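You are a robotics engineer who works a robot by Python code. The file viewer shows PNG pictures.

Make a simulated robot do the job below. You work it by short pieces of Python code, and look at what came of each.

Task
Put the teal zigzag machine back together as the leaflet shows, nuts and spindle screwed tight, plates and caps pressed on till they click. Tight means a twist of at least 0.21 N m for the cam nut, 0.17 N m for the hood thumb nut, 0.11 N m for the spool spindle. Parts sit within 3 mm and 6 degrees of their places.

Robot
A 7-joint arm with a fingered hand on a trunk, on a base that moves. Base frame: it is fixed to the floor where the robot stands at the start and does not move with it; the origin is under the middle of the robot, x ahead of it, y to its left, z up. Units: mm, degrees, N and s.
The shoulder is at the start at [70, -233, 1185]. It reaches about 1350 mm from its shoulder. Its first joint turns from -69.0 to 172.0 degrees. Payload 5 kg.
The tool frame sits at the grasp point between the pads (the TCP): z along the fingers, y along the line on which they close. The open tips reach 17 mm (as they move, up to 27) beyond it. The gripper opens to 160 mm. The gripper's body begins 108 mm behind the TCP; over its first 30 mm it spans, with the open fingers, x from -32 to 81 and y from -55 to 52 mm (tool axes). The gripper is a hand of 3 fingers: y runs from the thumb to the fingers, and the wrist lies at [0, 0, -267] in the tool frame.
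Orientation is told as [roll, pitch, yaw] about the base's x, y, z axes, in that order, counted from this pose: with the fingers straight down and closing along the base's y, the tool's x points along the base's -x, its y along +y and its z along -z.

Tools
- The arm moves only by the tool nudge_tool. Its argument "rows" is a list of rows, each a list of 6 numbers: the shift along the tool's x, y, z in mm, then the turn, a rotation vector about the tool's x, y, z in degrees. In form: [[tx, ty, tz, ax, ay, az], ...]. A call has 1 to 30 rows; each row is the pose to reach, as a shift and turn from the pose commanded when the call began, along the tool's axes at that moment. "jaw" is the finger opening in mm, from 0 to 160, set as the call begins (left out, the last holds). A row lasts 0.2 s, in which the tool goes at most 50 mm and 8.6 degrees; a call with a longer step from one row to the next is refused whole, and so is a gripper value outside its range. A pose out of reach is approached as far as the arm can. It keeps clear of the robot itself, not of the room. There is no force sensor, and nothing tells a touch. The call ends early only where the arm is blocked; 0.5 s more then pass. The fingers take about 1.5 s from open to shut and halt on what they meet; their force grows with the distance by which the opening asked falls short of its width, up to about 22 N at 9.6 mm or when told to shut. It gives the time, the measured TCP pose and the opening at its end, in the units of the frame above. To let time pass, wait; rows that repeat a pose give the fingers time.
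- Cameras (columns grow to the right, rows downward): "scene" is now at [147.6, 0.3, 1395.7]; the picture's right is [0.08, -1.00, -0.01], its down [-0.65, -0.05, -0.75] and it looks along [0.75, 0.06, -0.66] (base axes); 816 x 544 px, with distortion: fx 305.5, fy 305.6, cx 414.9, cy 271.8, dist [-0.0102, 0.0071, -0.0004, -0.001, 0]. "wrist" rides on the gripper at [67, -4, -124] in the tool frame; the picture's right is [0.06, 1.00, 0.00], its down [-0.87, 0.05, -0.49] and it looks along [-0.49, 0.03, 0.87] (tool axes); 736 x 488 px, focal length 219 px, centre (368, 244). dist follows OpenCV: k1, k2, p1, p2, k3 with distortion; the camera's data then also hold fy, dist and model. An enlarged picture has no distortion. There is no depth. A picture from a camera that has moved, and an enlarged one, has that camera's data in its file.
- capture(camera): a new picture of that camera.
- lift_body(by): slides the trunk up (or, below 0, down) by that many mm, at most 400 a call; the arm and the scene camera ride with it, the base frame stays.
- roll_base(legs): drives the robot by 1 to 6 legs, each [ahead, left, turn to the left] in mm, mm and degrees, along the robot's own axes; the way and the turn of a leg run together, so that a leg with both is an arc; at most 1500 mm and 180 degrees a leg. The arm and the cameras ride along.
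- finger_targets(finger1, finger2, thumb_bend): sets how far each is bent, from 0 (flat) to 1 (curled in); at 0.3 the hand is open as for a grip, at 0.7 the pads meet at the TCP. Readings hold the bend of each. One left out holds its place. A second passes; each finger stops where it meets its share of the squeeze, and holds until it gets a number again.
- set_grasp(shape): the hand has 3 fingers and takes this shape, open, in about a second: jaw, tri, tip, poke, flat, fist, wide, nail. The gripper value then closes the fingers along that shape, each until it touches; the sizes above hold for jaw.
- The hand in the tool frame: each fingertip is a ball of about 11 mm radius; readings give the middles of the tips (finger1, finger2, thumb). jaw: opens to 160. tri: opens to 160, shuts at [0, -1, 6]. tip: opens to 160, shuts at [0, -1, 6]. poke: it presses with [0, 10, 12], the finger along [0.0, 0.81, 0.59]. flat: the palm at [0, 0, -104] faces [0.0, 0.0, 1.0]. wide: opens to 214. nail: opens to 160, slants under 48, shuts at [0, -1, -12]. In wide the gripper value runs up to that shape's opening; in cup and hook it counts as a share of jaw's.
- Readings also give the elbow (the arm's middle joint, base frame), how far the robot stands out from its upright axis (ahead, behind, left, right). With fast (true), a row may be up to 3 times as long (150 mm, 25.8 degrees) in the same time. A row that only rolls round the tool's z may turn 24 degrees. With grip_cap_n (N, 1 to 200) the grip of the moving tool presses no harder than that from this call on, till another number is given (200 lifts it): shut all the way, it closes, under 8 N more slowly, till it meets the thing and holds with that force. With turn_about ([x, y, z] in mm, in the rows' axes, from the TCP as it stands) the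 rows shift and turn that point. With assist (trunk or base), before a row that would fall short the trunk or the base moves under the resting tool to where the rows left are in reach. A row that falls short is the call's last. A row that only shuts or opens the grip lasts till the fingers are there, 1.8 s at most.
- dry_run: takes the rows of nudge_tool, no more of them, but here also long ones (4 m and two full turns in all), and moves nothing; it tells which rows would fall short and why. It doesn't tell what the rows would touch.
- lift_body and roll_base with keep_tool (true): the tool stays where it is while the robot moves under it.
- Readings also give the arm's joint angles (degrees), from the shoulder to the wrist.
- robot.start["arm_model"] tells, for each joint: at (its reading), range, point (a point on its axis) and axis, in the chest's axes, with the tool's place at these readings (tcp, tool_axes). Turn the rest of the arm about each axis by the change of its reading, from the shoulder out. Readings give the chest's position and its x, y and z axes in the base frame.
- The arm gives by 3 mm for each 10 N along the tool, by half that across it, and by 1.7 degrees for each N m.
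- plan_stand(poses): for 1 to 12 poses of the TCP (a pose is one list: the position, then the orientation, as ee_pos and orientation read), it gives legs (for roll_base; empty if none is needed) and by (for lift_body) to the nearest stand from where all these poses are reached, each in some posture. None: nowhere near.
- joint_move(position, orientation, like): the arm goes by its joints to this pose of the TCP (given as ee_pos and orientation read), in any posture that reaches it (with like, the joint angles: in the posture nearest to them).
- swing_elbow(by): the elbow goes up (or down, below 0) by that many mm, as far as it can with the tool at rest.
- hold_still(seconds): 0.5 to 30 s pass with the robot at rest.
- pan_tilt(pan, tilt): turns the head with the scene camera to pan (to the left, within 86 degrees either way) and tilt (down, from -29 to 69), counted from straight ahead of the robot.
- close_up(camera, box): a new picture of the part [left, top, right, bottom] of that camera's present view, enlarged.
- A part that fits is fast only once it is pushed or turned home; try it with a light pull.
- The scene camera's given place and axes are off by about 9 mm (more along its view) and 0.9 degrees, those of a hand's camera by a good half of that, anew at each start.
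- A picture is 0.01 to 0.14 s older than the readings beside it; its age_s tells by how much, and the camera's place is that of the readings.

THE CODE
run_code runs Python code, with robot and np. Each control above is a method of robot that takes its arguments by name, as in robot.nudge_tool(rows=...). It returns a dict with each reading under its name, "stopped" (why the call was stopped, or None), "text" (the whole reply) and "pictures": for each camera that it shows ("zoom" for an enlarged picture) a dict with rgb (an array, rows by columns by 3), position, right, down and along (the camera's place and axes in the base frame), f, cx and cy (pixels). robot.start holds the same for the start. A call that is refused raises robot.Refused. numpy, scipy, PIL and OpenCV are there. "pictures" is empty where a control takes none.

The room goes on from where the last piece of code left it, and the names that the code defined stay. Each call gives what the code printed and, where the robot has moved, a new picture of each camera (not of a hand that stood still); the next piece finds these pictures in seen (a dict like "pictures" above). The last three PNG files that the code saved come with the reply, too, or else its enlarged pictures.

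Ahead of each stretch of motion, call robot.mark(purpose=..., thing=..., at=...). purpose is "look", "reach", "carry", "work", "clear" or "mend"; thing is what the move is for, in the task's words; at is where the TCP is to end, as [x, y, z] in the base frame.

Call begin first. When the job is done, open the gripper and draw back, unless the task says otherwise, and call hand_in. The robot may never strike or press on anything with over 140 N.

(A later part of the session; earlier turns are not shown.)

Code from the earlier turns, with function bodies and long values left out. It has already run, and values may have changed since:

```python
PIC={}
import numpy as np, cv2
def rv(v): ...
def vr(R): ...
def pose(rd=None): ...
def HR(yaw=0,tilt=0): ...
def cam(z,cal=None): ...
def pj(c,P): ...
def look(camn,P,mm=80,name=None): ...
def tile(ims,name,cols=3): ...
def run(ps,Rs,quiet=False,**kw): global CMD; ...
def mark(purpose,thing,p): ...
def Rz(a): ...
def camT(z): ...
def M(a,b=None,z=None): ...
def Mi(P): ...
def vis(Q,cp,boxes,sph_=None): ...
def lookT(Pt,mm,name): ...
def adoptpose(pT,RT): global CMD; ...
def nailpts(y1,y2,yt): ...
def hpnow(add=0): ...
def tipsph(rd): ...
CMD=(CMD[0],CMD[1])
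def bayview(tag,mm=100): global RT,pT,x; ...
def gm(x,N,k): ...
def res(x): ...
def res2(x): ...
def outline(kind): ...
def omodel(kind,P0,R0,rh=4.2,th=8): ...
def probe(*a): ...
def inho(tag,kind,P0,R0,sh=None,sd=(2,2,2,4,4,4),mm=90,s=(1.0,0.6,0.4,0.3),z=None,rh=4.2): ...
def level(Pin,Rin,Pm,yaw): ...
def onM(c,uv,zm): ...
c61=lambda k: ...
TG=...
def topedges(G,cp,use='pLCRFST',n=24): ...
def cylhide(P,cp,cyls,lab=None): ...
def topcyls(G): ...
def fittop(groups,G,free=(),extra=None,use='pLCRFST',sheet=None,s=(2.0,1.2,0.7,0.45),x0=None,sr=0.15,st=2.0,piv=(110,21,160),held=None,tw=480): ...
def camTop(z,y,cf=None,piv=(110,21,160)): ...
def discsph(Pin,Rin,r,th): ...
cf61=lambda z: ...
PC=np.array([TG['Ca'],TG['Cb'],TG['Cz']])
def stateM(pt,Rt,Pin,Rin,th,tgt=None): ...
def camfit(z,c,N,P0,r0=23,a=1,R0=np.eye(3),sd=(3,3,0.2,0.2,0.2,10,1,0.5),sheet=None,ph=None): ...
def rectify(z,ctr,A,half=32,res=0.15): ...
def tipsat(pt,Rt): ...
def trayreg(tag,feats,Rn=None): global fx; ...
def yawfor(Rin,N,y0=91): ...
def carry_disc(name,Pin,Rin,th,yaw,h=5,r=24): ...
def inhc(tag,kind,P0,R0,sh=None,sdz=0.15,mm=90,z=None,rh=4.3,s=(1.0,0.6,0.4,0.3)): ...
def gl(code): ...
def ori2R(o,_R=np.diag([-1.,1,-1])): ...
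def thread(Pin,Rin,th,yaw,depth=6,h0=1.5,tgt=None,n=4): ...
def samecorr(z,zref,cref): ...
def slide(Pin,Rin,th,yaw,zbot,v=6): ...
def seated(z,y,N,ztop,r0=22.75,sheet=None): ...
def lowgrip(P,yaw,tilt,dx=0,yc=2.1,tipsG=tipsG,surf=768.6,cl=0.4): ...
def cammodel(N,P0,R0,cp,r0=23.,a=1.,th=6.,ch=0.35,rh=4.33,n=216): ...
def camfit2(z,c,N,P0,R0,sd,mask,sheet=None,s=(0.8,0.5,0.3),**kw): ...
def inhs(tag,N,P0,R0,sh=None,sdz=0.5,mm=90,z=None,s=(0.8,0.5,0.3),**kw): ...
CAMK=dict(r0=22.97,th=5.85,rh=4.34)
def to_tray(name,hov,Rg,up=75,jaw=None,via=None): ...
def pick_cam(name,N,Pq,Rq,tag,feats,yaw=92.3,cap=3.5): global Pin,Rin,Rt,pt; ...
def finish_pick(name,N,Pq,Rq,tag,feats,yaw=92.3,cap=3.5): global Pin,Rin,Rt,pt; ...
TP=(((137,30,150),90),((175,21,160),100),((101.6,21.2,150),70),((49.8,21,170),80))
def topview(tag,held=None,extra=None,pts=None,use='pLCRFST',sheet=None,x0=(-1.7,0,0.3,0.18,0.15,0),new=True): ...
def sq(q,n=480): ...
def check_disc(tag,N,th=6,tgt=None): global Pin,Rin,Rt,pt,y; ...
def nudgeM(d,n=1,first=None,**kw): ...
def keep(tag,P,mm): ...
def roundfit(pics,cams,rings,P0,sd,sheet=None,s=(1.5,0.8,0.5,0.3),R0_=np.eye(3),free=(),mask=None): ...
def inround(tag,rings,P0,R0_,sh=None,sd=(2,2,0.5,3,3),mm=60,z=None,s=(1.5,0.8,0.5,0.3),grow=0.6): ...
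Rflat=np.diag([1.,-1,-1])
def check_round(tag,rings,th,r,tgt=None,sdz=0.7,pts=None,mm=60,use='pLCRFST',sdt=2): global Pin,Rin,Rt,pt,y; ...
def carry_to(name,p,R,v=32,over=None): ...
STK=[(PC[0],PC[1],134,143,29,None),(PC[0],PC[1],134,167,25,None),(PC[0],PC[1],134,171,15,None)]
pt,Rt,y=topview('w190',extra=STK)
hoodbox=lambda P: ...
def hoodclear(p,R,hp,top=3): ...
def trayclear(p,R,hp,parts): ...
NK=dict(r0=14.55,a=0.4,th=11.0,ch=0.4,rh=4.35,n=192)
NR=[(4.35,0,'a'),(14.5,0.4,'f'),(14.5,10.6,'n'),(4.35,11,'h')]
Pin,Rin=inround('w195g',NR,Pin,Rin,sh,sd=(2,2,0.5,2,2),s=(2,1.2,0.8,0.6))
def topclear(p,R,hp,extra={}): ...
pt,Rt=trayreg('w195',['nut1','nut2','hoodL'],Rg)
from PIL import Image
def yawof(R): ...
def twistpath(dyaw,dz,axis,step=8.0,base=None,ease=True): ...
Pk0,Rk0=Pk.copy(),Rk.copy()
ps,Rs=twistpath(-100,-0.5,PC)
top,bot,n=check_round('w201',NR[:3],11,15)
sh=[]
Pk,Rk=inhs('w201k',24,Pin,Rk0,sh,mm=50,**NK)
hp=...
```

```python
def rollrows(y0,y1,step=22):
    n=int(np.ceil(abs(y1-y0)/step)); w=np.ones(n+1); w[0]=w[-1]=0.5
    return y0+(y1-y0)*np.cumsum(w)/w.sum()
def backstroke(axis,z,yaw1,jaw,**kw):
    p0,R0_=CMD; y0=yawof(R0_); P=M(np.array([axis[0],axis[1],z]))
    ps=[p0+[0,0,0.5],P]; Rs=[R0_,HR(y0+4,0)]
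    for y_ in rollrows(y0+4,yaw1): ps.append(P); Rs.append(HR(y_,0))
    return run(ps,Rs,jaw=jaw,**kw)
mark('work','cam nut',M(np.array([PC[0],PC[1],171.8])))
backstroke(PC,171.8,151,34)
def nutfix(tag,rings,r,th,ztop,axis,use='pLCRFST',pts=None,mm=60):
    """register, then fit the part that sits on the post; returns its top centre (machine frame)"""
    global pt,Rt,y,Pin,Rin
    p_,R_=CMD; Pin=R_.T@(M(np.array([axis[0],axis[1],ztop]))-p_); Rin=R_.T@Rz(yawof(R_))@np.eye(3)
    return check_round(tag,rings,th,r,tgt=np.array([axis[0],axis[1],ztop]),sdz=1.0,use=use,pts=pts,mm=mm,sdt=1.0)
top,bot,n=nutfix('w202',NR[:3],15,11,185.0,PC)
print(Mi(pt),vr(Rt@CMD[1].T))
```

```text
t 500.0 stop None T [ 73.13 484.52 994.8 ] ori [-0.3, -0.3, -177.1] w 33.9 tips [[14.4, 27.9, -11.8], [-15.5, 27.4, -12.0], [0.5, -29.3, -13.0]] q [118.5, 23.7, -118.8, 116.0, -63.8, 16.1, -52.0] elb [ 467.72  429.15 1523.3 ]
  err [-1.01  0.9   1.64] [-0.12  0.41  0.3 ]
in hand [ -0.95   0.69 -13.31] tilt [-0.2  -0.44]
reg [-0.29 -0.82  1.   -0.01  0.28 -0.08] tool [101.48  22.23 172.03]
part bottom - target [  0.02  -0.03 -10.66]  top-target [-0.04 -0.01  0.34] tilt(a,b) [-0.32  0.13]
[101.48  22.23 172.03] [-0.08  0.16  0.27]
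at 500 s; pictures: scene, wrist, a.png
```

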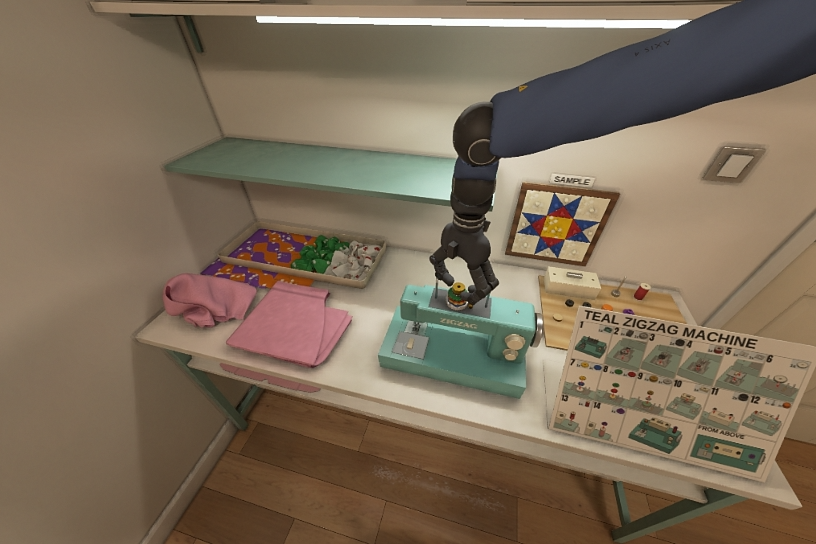

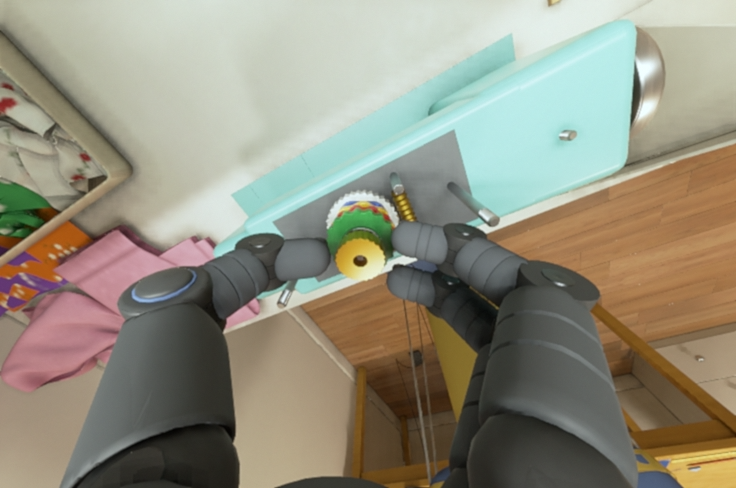

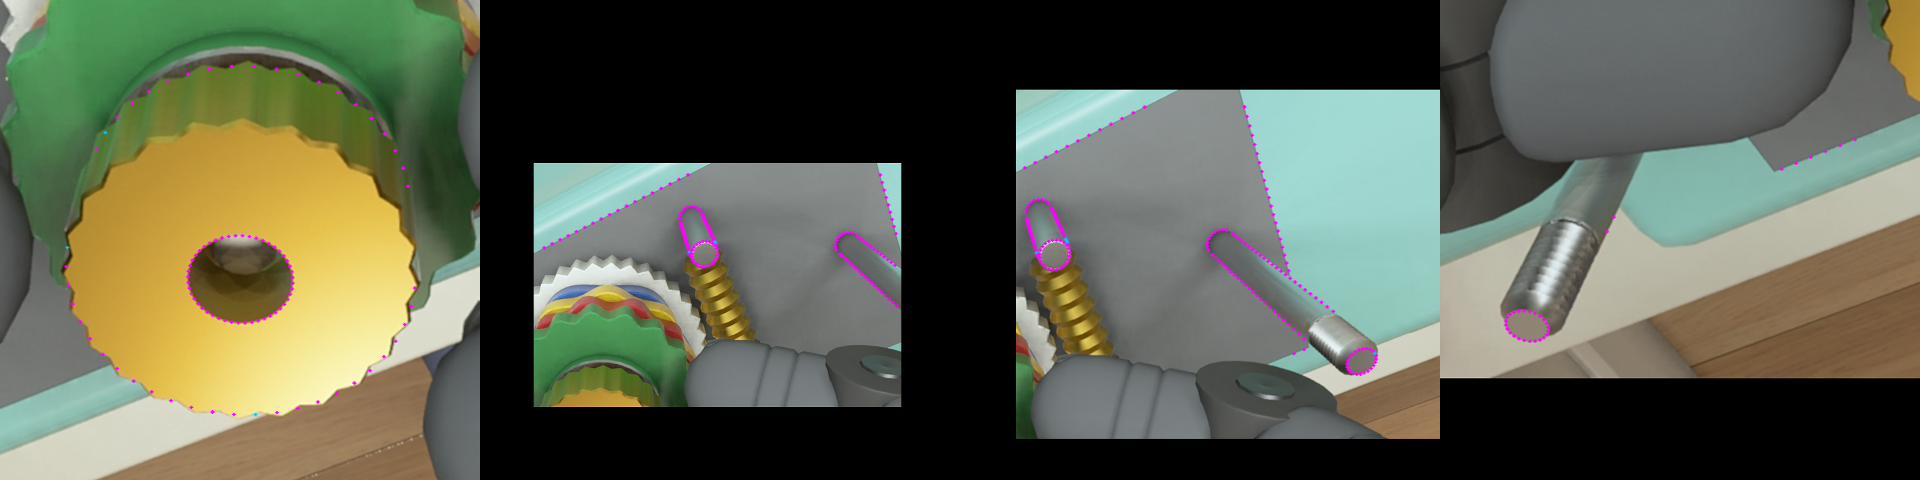

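```python
adoptpose(pt,Rt)
def stroke(axis,z,yaw1,cap,press=0.6,step=18,fix=True):
    P=M(np.array([axis[0],axis[1],z])); y0=yawof(CMD[1])
    if fix: run([P],[HR(y0,0)],quiet=True)
    P,R_=CMD
    ps=[P,P+R_[:,2]*press]; Rs=[R_,R_]
    for y_ in rollrows(y0,yaw1,step): ps.append(ps[1]); Rs.append(R_@rv(np.array([0,0,y0-y_])))
    return run(ps,Rs,jaw=0,grip_cap_n=cap)
mark('work','cam nut',M(np.array([PC[0],PC[1],171])))
stroke(PC,171.7,45,10)
top,bot,n=nutfix('w203',NR[:3],15,11,184.7,PC)
print(Mi(pt),vr(Rt@CMD[1].T),yawof(Rt))
```

```text
t 503.2 stop None T [ 73.36 482.62 992.4 ] ori [0.1, -0.3, 76.4] w 17.6 tips [[15.0, 17.4, -12.2], [-15.2, 16.6, -12.7], [0.0, -25.0, -12.9]] q [112.6, 26.0, -111.0, 115.6, -71.6, 13.3, 53.3] elb [ 483.1   441.18 1478.1 ]
  err [-0.77 -1.01 -0.06] [ 0.14  0.28 -0.2 ]
in hand [  0.3  -0.  -14.8] tilt [-0.53  0.25]
reg [-0.84 -0.69  0.77  0.25  0.06  0.02] tool [101.82  20.83 170.98]
part bottom - target [ 0.45 -0.5  -9.93]  top-target [ 0.38 -0.43  1.07] tilt(a,b) [-0.35  0.34]
[101.82  20.83 170.98] [-0.14  0.19 -0.29] 44.705024020890875
at 503 s; pictures: scene, wrist, a.png
```

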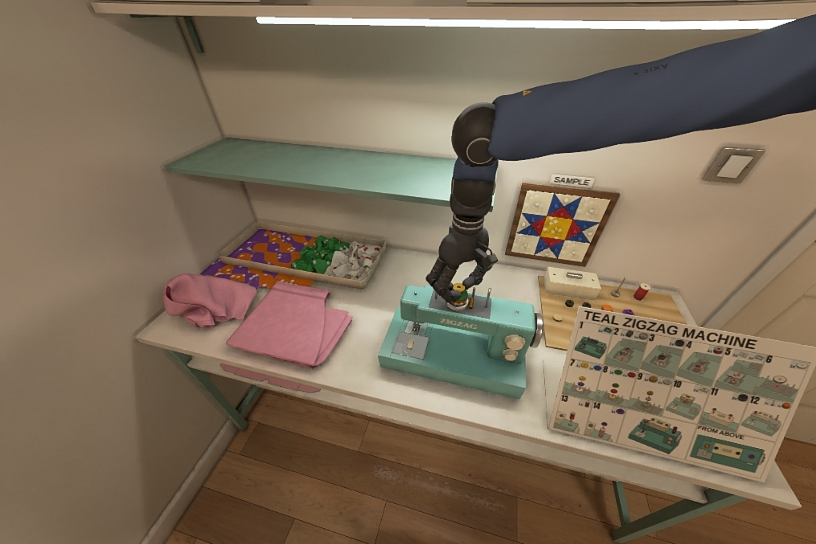

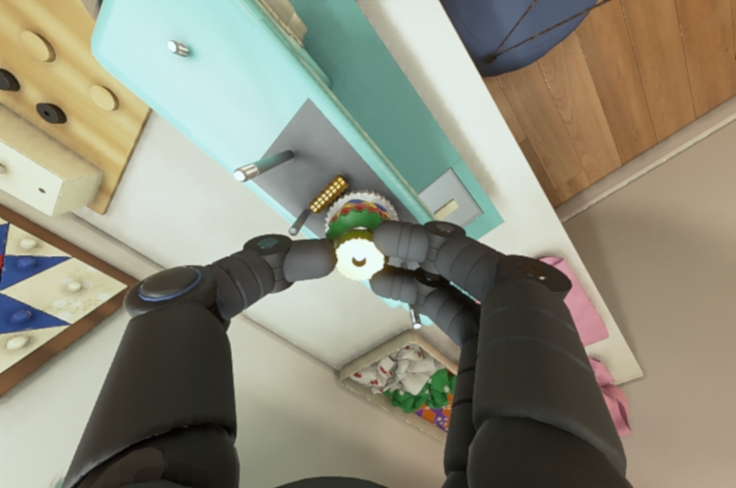

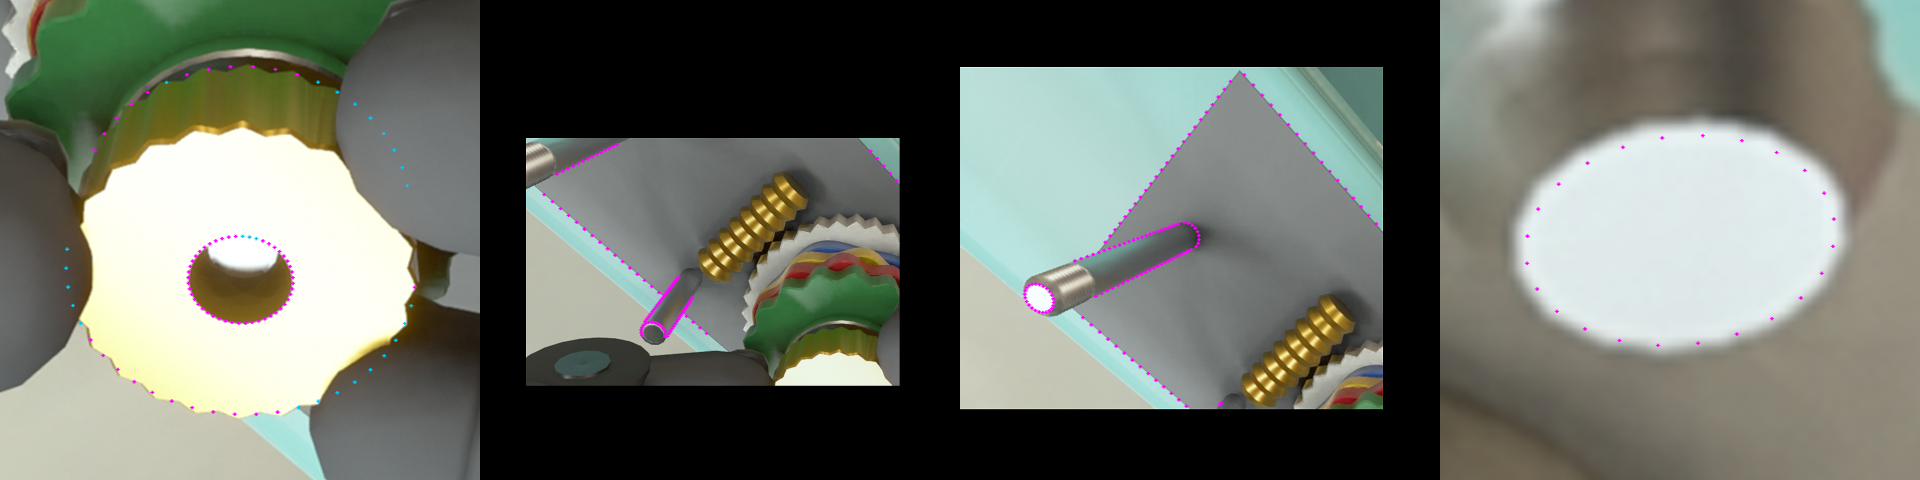

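```python
def holecrop(z,P,half=8):
    c=camT(z); uv=pj(c,np.array([P]))[0]; d=np.linalg.norm(np.array(P)-np.array(c['position'])); s=half*z['f']/d
    return Image.fromarray(z['rgb']).transform((400,400),Image.EXTENT,(uv[0]-s,uv[1]-s,uv[0]+s,uv[1]+s),Image.BICUBIC)
ims=[]
for tag,P in (('w200k',(1.0,1.17,-12.4)),('w201g',(0.9,1.67,-12.3)),('w202g',(-0.95,0.69,-13.3)),('w203g',(0.3,0,-14.8))):
    ims.append(holecrop(PIC[tag],P))
tile(ims,'a.png',cols=4)
print(TG)
```

```text
Traceback (most recent call last):
  File "code380", line 7, in <module>
    tile(ims,'a.png',cols=4)
    ~~~~^^^^^^^^^^^^^^^^^^^^
AttributeError: 'Image' object has no attribute 'shape'. Did you mean: 'save'?
at 503 s; pictures: none, as the robot has not moved
```

```python
tile([np.array(i) for i in ims],'a.png',cols=4)
print({k:round(float(v),2) for k,v in TG.items()})
```

```text
{'pa0': 37.81, 'pa1': 183.61, 'pb0': -12.94, 'pb1': 55.03, 'zp': 134.29, 'La': 49.81, 'Lb': 21.12, 'Lz': 199.09, 'Lr': 2.9, 'Lt': 1.89, 'Ca': 101.69, 'Cb': 21.09, 'Cz': 180.11, 'Cr': 3.91, 'Ct': 2.95, 'Ra': 171.51, 'Rb': 21.09, 'Rz': 199.13, 'Rr': 2.92, 'Rt': 1.98, 'Fa': 137.63, 'Fb': 45.06, 'Fz': 167.82, 'Fr': 2.9, 'Ft': 2.68, 'Sa': -2.15, 'Sb': 21.25, 'Sz': 142.82, 'Sr': 2.95, 'St': 2.0, 'Ta': 244.4, 'Tb': 21.07, 'Tz': 142.07, 'Tr': 3.0, 'Tt': 1.88}
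at 503 s; pictures: a.png
```

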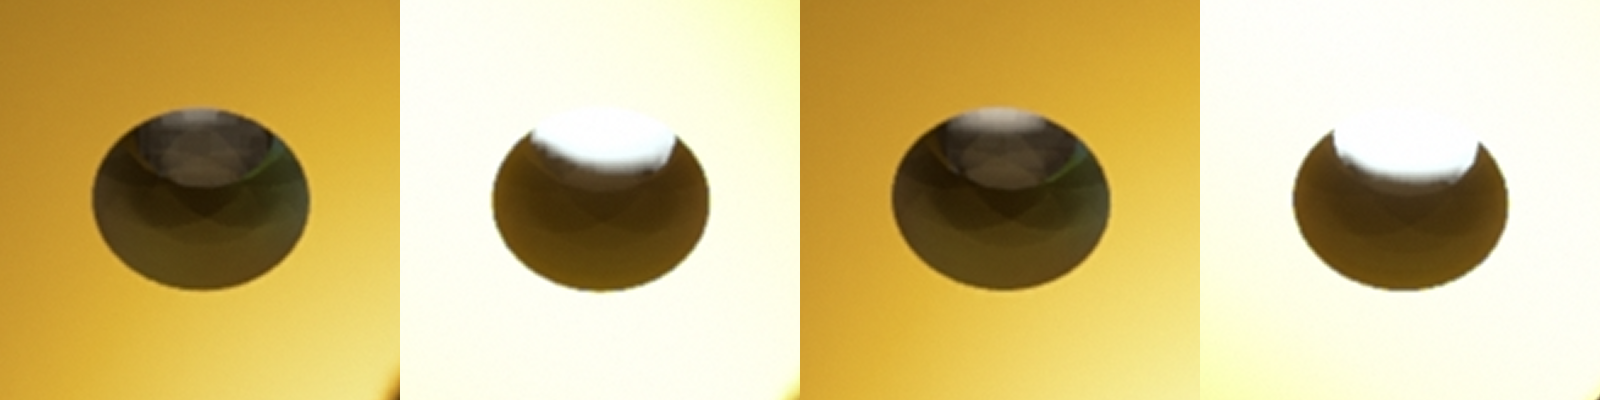

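```python
backstroke(PC,171.0,151,34)
top,bot,n=nutfix('w204',NR[:3],15,11,184.7,PC)
print(Mi(pt),vr(Rt@CMD[1].T),yawof(Rt))
z=look('scene',M(np.array([PC[0],PC[1],175])),90,'s204')
tile([np.array(holecrop(PIC['w202g'],(-0.95,0.69,-13.3),24)),np.array(holecrop(PIC['w204g'],Pin,24)),sq(z['rgb'])[::1,::1][40:440,40:440]],'b.png',cols=3)
```

```text
t 506.3 stop None T [ 73.49 482.07 992.1 ] ori [0.0, -0.1, -177.3] w 33.5 tips [[14.8, 28.7, -11.2], [-15.7, 27.8, -11.4], [0.2, -29.2, -12.6]] q [118.3, 23.7, -118.4, 116.1, -64.5, 15.9, -51.6] elb [ 466.36  428.46 1518.1 ]
  err [-0.64 -1.56 -0.26] [-0.09  0.05  0.1 ]
in hand [  1.31  -0.27 -15.23] tilt [-0.91 -0.46]
reg [-0.79 -1.14  0.38 -0.07  0.17  0.04] tool [101.64  20.39 170.73]
part bottom - target [ 0.52  0.69 -9.74]  top-target [0.32 0.57 1.26] tilt(a,b) [-1.06 -0.62]
[101.64  20.39 170.73] [ 0.07 -0.2   0.05] 151.0510056071405
at 506 s; pictures: scene, wrist, a.png, b.png
```

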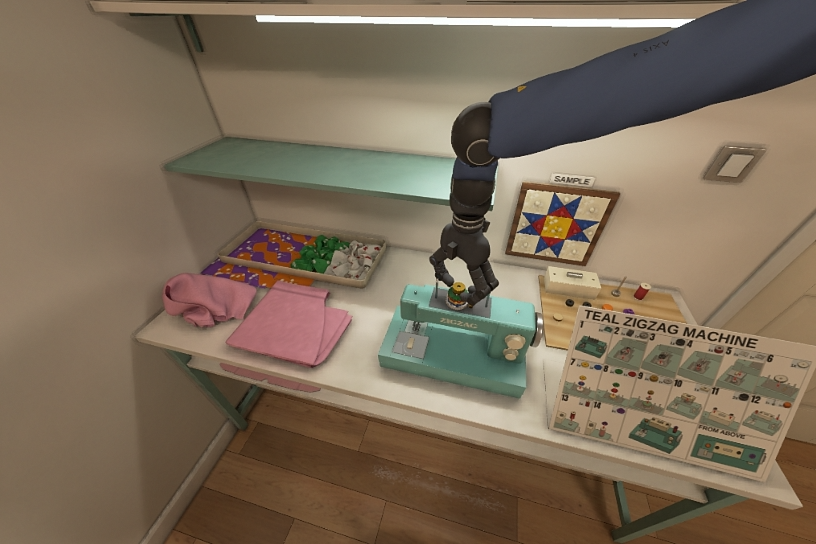

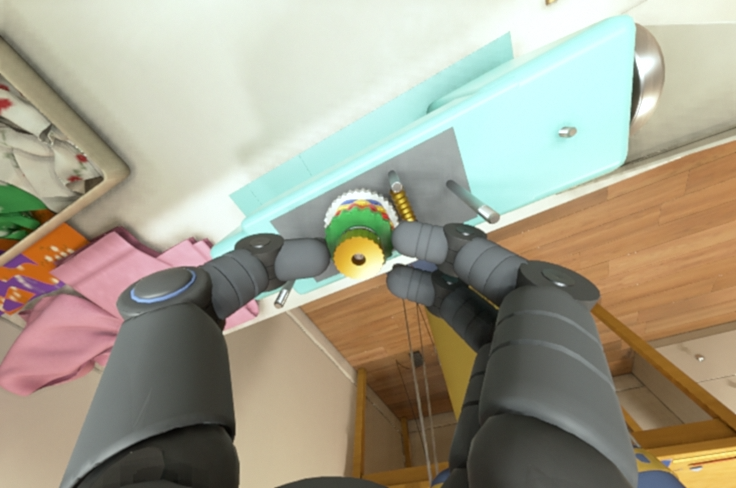

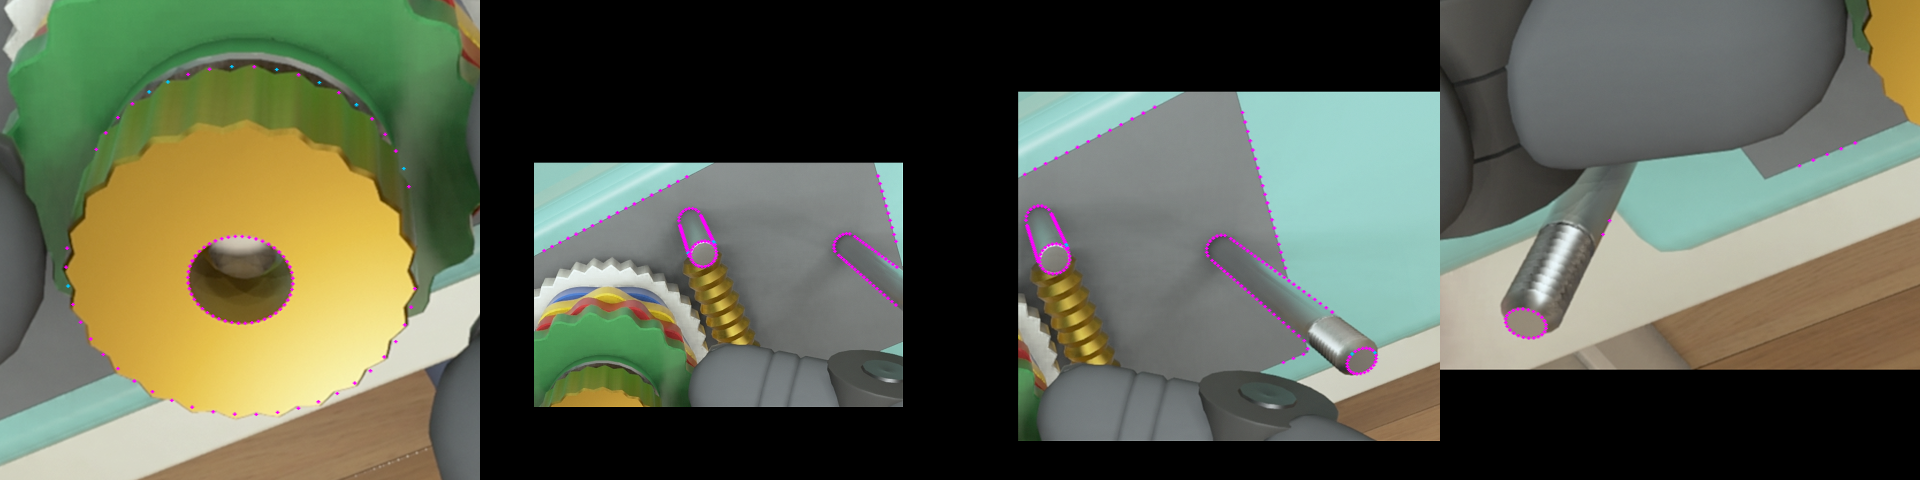

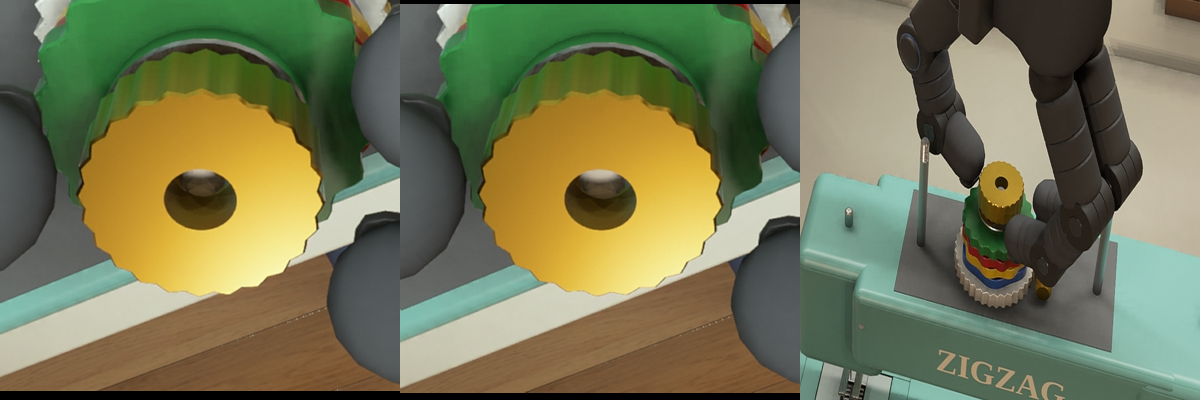

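```python
def phase(tag,N,NKk,P0,ph0=None,mm=50,sh=None,z=None):
    """knurl phase of the part in the tool frame (best of three starts), modulo 360/N"""
    if z is None: z=lookT(list(P0),mm,tag)
    c=camT(z); S=tipsph(z['rd']).copy(); S[:,3]+=0.6; k=dict(CAMK); k.update(NKk); out=[]
    for ph in ([ph0] if ph0 is not None else np.arange(3)*120/N):
        R0_=Rz(ph)@Rflat
        P,R,x=camfit2(z,c,N,np.array(P0,float),R0_,(2,2,0.5,1,1,4,0.02,0.02,0.05),lambda P,c:vis(P,c['position'],{},S),sh,(0.8,0.5,0.3),**k)
        out.append(round(np.degrees(np.arctan2(R[1,0],R[0,0]))%(360/N),1))
    return out
def stroke(axis,z,yaw1,cap,press=0.5,step=18):
    P=M(np.array([axis[0],axis[1],z])); y0=yawof(CMD[1]); R_=CMD[1]
    ps=[P,P+R_[:,2]*press]; Rs=[R_,R_]
    for y_ in rollrows(y0,yaw1,step): ps.append(ps[1]); Rs.append(R_@rv(np.array([0,0,y0-y_])))
    return run(ps,Rs,jaw=0,grip_cap_n=cap)
print('phase before',phase('w204k',24,NK,Pin))
adoptpose(pt+0.3*(CMD[0]-pt),CMD[1])
stroke(PC,170.7,45,200)
top,bot,n=nutfix('w205',NR[:3],15,11,184.0,PC)
print(Mi(pt),vr(Rt@CMD[1].T),yawof(Rt))
sh=[];print('phase after',phase('w205k',24,NK,Pin,sh=sh)); tile([sq(q) for q in sh],'b.png',cols=3)
```

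```text
phase before [np.float64(14.9), np.float64(3.8), np.float64(12.0)]
t 509.9 stop None T [ 73.38 482.84 992.5 ] ori [0.0, -0.3, 76.7] w 14.1 tips [[15.3, 16.3, -11.7], [-15.5, 15.0, -11.9], [-0.5, -22.4, -14.8]] q [112.6, 26.0, -110.9, 115.6, -71.6, 13.3, 52.9] elb [ 480.87  439.85 1474.9 ]
  err [-0.75 -0.78  0.94] [0.21 0.21 0.1 ]
in hand [  0.51   0.26 -15.46] tilt [-1.32  0.21]
reg [-0.49 -0.63  0.48  0.22  0.01 -0.  ] tool [101.77  21.23 169.84]
part bottom - target [ 0.47 -0.54 -9.7 ]  top-target [ 0.31 -0.36  1.3 ] tilt(a,b) [-0.83  0.96]
[101.77  21.23 169.84] [-0.15  0.23  0.12] 45.117818856549405
phase after [np.float64(13.8), np.float64(3.3), np.float64(13.1)]
at 510 s; pictures: scene, wrist, a.png, b.png
```

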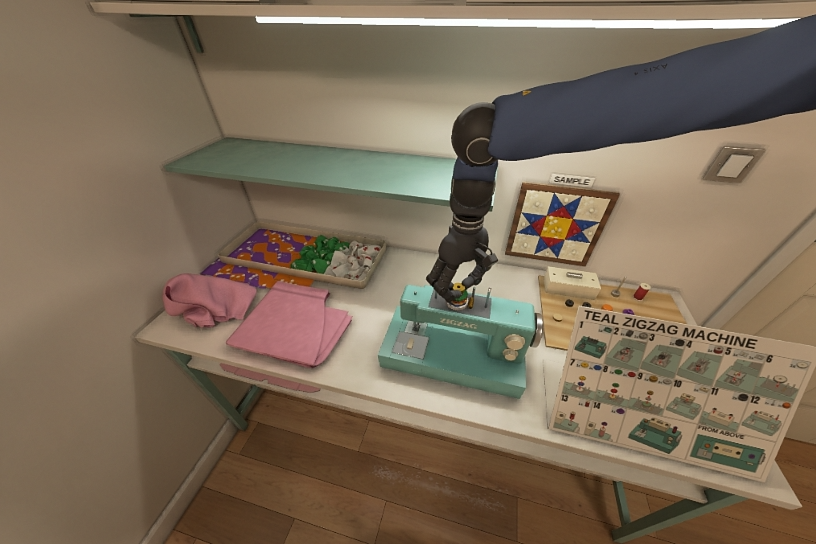

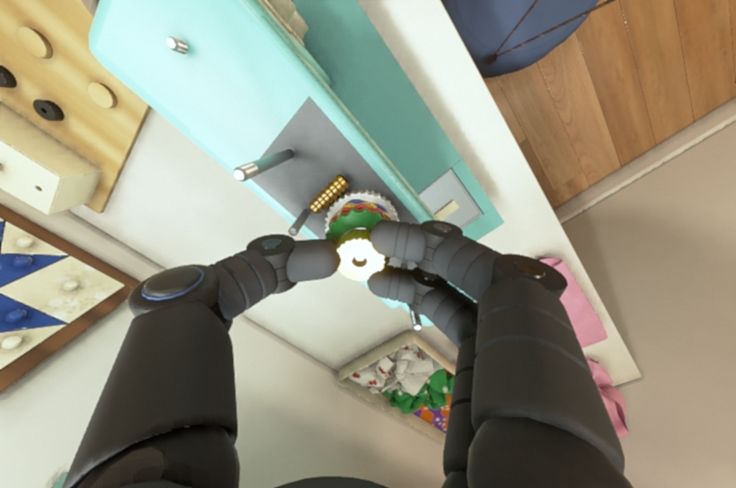

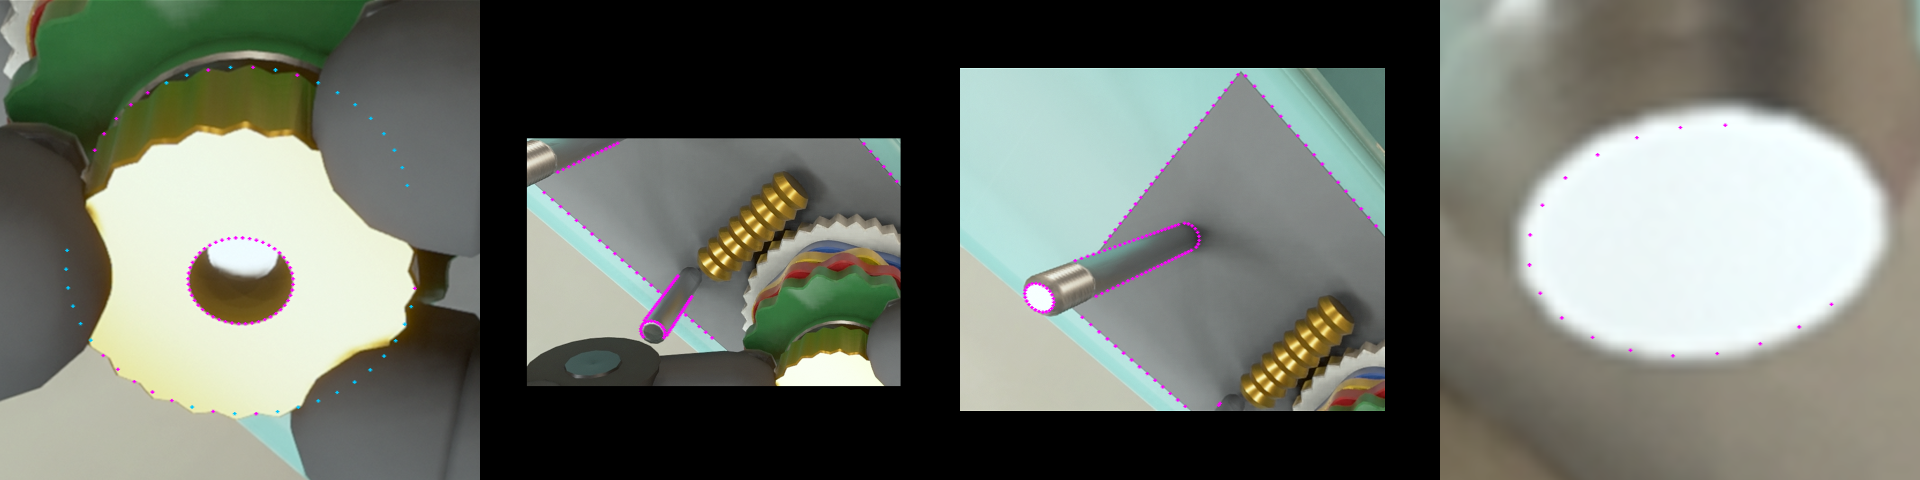

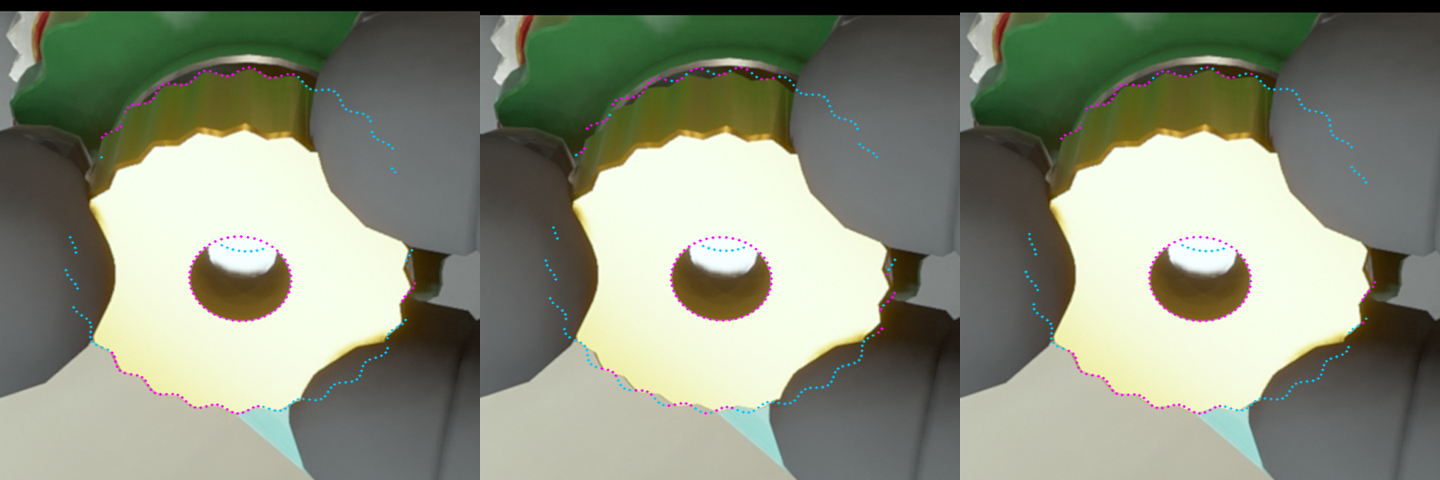

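```python
def ringpos(z,r,P0,Rm,kind,sh=None,grow=0.8,s=(0.8,0.5,0.3),extra=None,sd=(1,1,0.001,0.001,0.001),free=()):
    c=camT(z); S=tipsph(z['rd']).copy(); S[:,3]+=grow
    def mk(P,c_):
        ok=vis(P,c_['position'],{},S)
        return ok if extra is None else ok&extra(P)
    P,R,q=roundfit([z],[c],[(r,0,kind)],np.array(P0,float),sd,sh,s,Rm,mask=mk,free=free); return P,q
def nutheight(tag,P0,zt,sh=None,rw=14.0,zw=170.3,rh=4.35):
    z=PIC[tag]; c=camT(z); C=np.array(c['position']); p_,R_=pose(z['rd'])
    up=np.array([0,0,-1.])
    h,_=ringpos(z,rh,P0,Rflat,'a',sh)
    d=(h-C)/np.linalg.norm(h-C)
    W0=h-up*(zt-zw)
    w,q=ringpos(z,rw,W0,Rflat,'n',sh,extra=lambda P:(P[:,0]-W0[0])>0.72*rw,s=(0.5,0.35,0.25))
    # slide the hole along its ray till it stands over the washer's centre (in tool x)
    k=(w[0]-h[0])/d[0]; H=h+k*d
    return zw+(w[2]-H[2]),h,w
sh=[]
for tag,P,zt in (('w200k',(1.0,1.17,-12.4),185.9),('w201g',(0.9,1.67,-12.3),185.3),('w202g',(-0.95,0.69,-13.3),185.3),('w203g',(0.3,0,-14.0),184.7),('w204g',(0.7,-0.27,-14.2),184.7),('w205g',(0,0.26,-14.4),184.2)):
    s_=[]; print(tag,nutheight(tag,P,zt,s_)); sh.append(s_[-1])
tile([sq(q) for q in sh],'a.png',cols=3)
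```

```text
w200k (np.float64(185.99569900609788), array([  0.99,   1.16, -12.4 ]), array([1.05, 1.  , 3.2 ]))
w201g (np.float64(185.08614355555994), array([  0.89,   1.66, -12.3 ]), array([0.75, 1.65, 2.7 ]))
w202g (np.float64(184.97566432385878), array([ -0.96,   0.69, -13.3 ]), array([-1.18,  0.14,  1.7 ]))
w203g (np.float64(184.48787790820793), array([ -0.28,  -0.03, -14.  ]), array([-0.42,  0.19,  0.4 ]))
w204g (np.float64(184.13920519187567), array([  0.61,  -0.3 , -14.2 ]), array([ 0.23, -0.4 ,  0.2 ]))
w205g (np.float64(184.2789896727044), array([ -0.23,   0.24, -14.4 ]), array([-0.17,  0.47, -0.5 ]))
at 510 s; pictures: a.png
```

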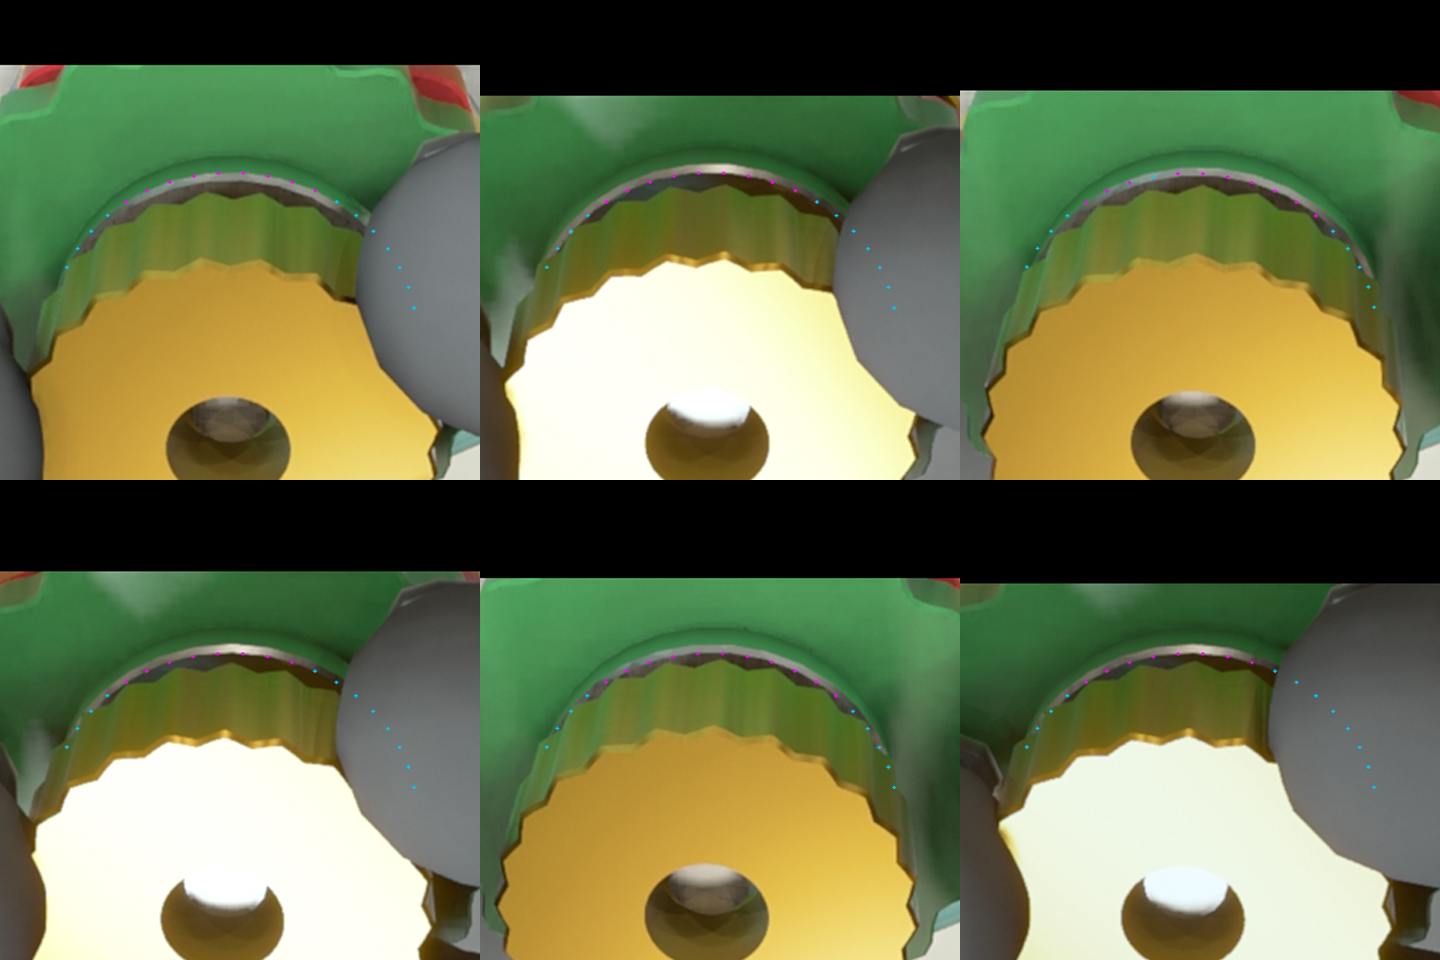

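```python
backstroke(PC,170.6,150,34)
def nutstate(tag,zt,sh=None):
    p_,R_=CMD; P0=R_.T@(M(np.array([PC[0],PC[1],zt]))-p_)
    z=lookT(list(P0),55,tag); h,_=ringpos(z,4.35,P0,Rflat,'a',None,s=(2,1.2,0.8,0.5),sd=(2,2,0.001,0.001,0.001))
    s_=[]; H=nutheight(tag,h,zt,s_); ph=phase(tag,24,NK,h,z=z)
    print(tag,'height',round(H[0],2),'washer in hand',H[2],'phase',ph)
    if sh is not None: sh.append(s_[-1])
    return H
sh=[]
H=nutstate('w206',184.0,sh)
look('scene',M(np.array([PC[0],PC[1],175])),90,'s206')
w=H[2]; p_,R_=CMD
adoptpose(p_-0.7*R_@np.array([w[0],w[1],0]),R_)
stroke(PC,170.3,52.5,200)
H=nutstate('w207',183.5,sh)
tile([sq(q) for q in sh],'a.png',cols=2)
```

```text
t 513.9 stop None T [ 74.65 483.   992.5 ] ori [-0.2, 0.0, -178.5] w 33.7 tips [[14.9, 26.6, -11.2], [-14.7, 27.7, -12.0], [-0.1, -29.6, -12.9]] q [118.2, 23.7, -118.6, 116.2, -64.1, 15.6, -50.4] elb [ 468.89  426.67 1521.9 ]
  err [ 0.52 -0.63  0.54] [ 0.1   0.17 -0.1 ]
w206 height 183.88 washer in hand [-0.36 -0.42  0.3 ] phase [np.float64(14.1), np.float64(3.2), np.float64(13.7)]
t 517.1 stop None T [ 72.96 482.16 992.5 ] ori [0.1, -0.2, 84.0] w 14.8 tips [[15.3, 16.1, -12.1], [-15.6, 15.3, -12.7], [0.5, -23.0, -13.8]] q [112.5, 25.9, -111.0, 115.5, -71.6, 13.2, 45.7] elb [ 483.01  442.17 1471.3 ]
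  err [-1.17 -1.46  1.34] [ 0.04  0.22 -0.1 ]
w207 height 183.94 washer in hand [ 0.07  0.33 -0.5 ] phase [np.float64(0.1), np.float64(6.8), np.float64(7.1)]
at 517 s; pictures: scene, wrist, a.png
```

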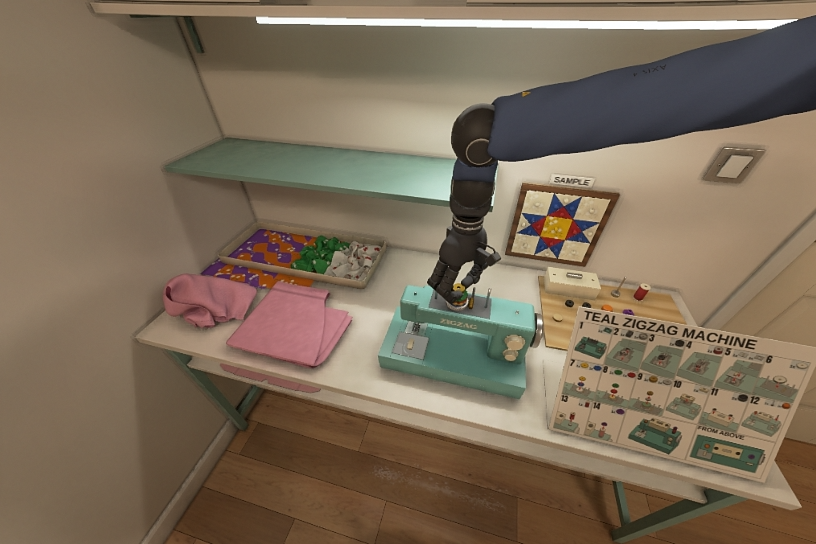

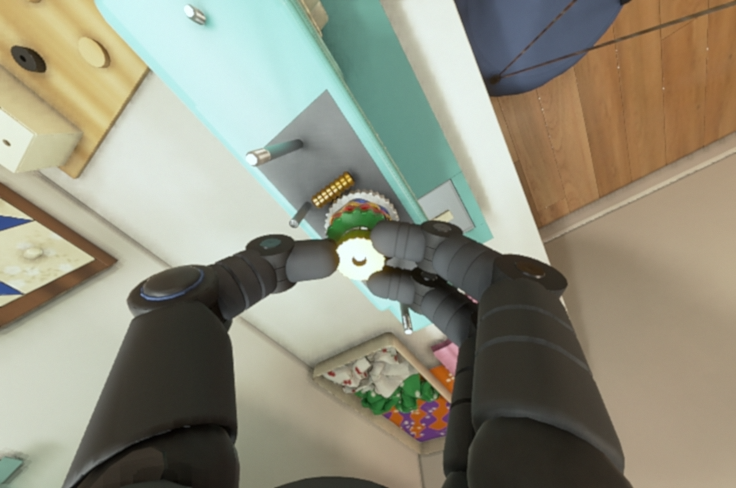

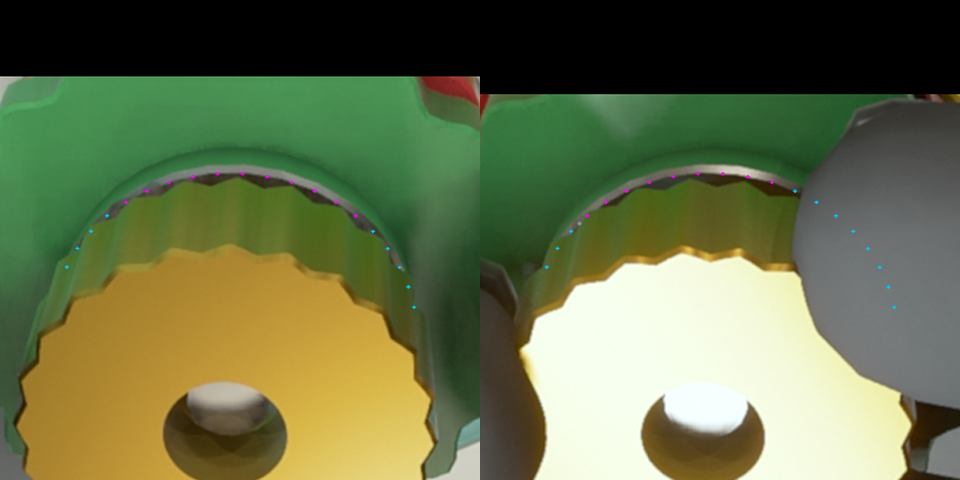

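```python
def cropP(z,P,half,n=700,c=None,gain=1.0):
    c=c or cam(z); uv=pj(c,np.array([P]))[0]; d=np.linalg.norm(np.array(P)-np.array(c['position'])); s=half*z['f']/d
    a=np.array(Image.fromarray(z['rgb']).transform((n,n),Image.EXTENT,(uv[0]-s,uv[1]-s,uv[0]+s,uv[1]+s),Image.BICUBIC)).astype(float)
    return np.clip(a*gain,0,255).astype(np.uint8)
P=M(np.array([PC[0],PC[1],172]))
tile([cropP(PIC['s204'],P,32,gain=1.4),cropP(PIC['s206'],P,32,gain=1.4)],'a.png',cols=2)
print([k for k in PIC if k.startswith('w19') or k.startswith('s19')])
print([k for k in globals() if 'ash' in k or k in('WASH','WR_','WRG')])
```

```text
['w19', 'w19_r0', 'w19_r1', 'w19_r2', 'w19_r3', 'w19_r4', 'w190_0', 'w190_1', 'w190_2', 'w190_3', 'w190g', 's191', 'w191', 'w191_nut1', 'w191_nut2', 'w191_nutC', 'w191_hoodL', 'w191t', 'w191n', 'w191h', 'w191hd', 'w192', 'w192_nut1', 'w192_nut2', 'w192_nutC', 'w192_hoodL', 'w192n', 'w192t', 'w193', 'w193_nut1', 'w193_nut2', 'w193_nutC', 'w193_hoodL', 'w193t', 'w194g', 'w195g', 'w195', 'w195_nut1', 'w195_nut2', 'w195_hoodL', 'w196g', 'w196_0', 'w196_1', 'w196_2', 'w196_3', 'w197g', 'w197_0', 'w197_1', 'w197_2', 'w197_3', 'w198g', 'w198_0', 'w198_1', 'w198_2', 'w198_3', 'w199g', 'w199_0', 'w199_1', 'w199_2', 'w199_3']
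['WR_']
at 517 s; pictures: a.png
```

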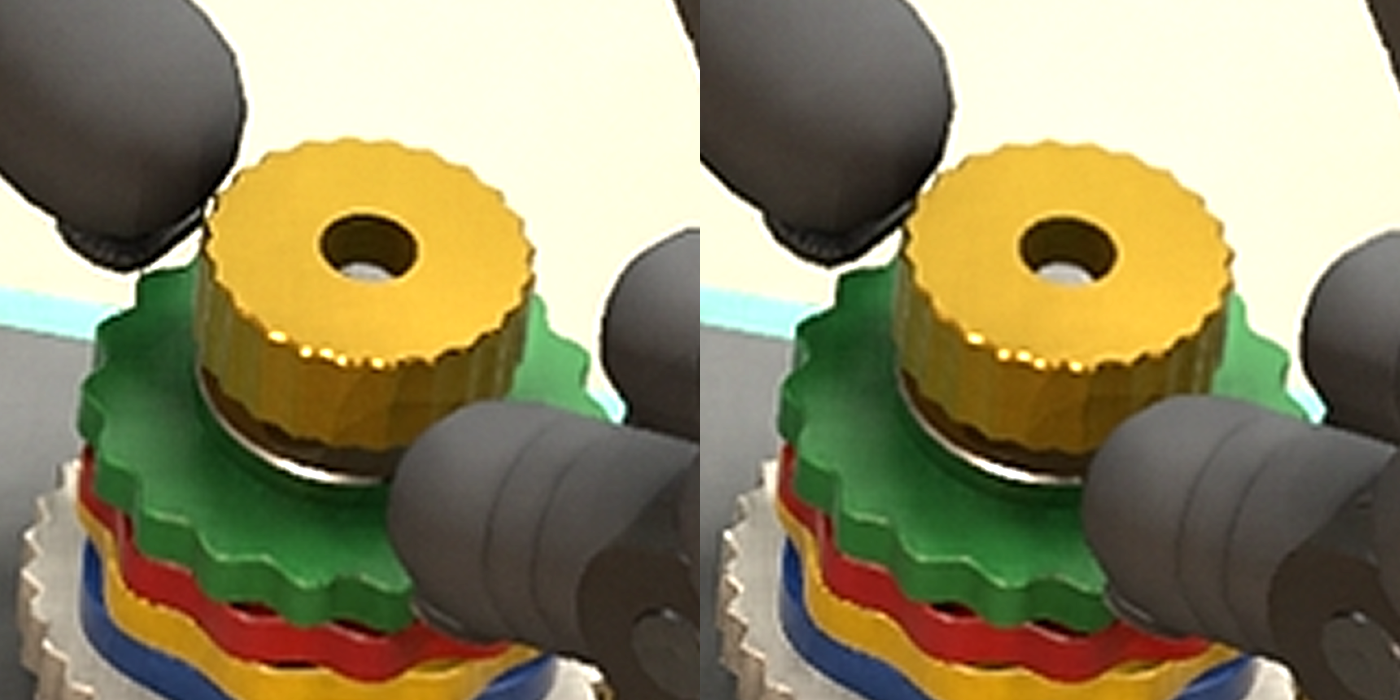

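```python
P,R_=CMD
run([P],[R_@rv(np.array([0,0,6.]))])
sh=[]
H=nutstate('w208',183.5,sh)
tile([np.array(holecrop(PIC['w207'],(0,0.3,-14),24)),np.array(holecrop(PIC['w208'],(0,0.3,-14),24))],'a.png',cols=2)
```

```text
t 517.6 stop None T [ 73.05 482.11 992.4 ] ori [0.3, -0.1, 78.0] w 14.8 tips [[15.3, 16.1, -12.1], [-15.6, 15.3, -12.7], [0.5, -23.0, -13.8]] q [112.8, 25.9, -111.1, 115.5, -71.4, 13.6, 51.6] elb [ 480.11  440.9  1476.4 ]
  err [-1.09 -1.52  1.24] [-0.15  0.28 -0.1 ]
w208 height 183.95 washer in hand [-0.04  0.26 -0.5 ] phase [np.float64(2.9), np.float64(6.7), np.float64(6.9)]
at 518 s; pictures: scene, wrist, a.png
```

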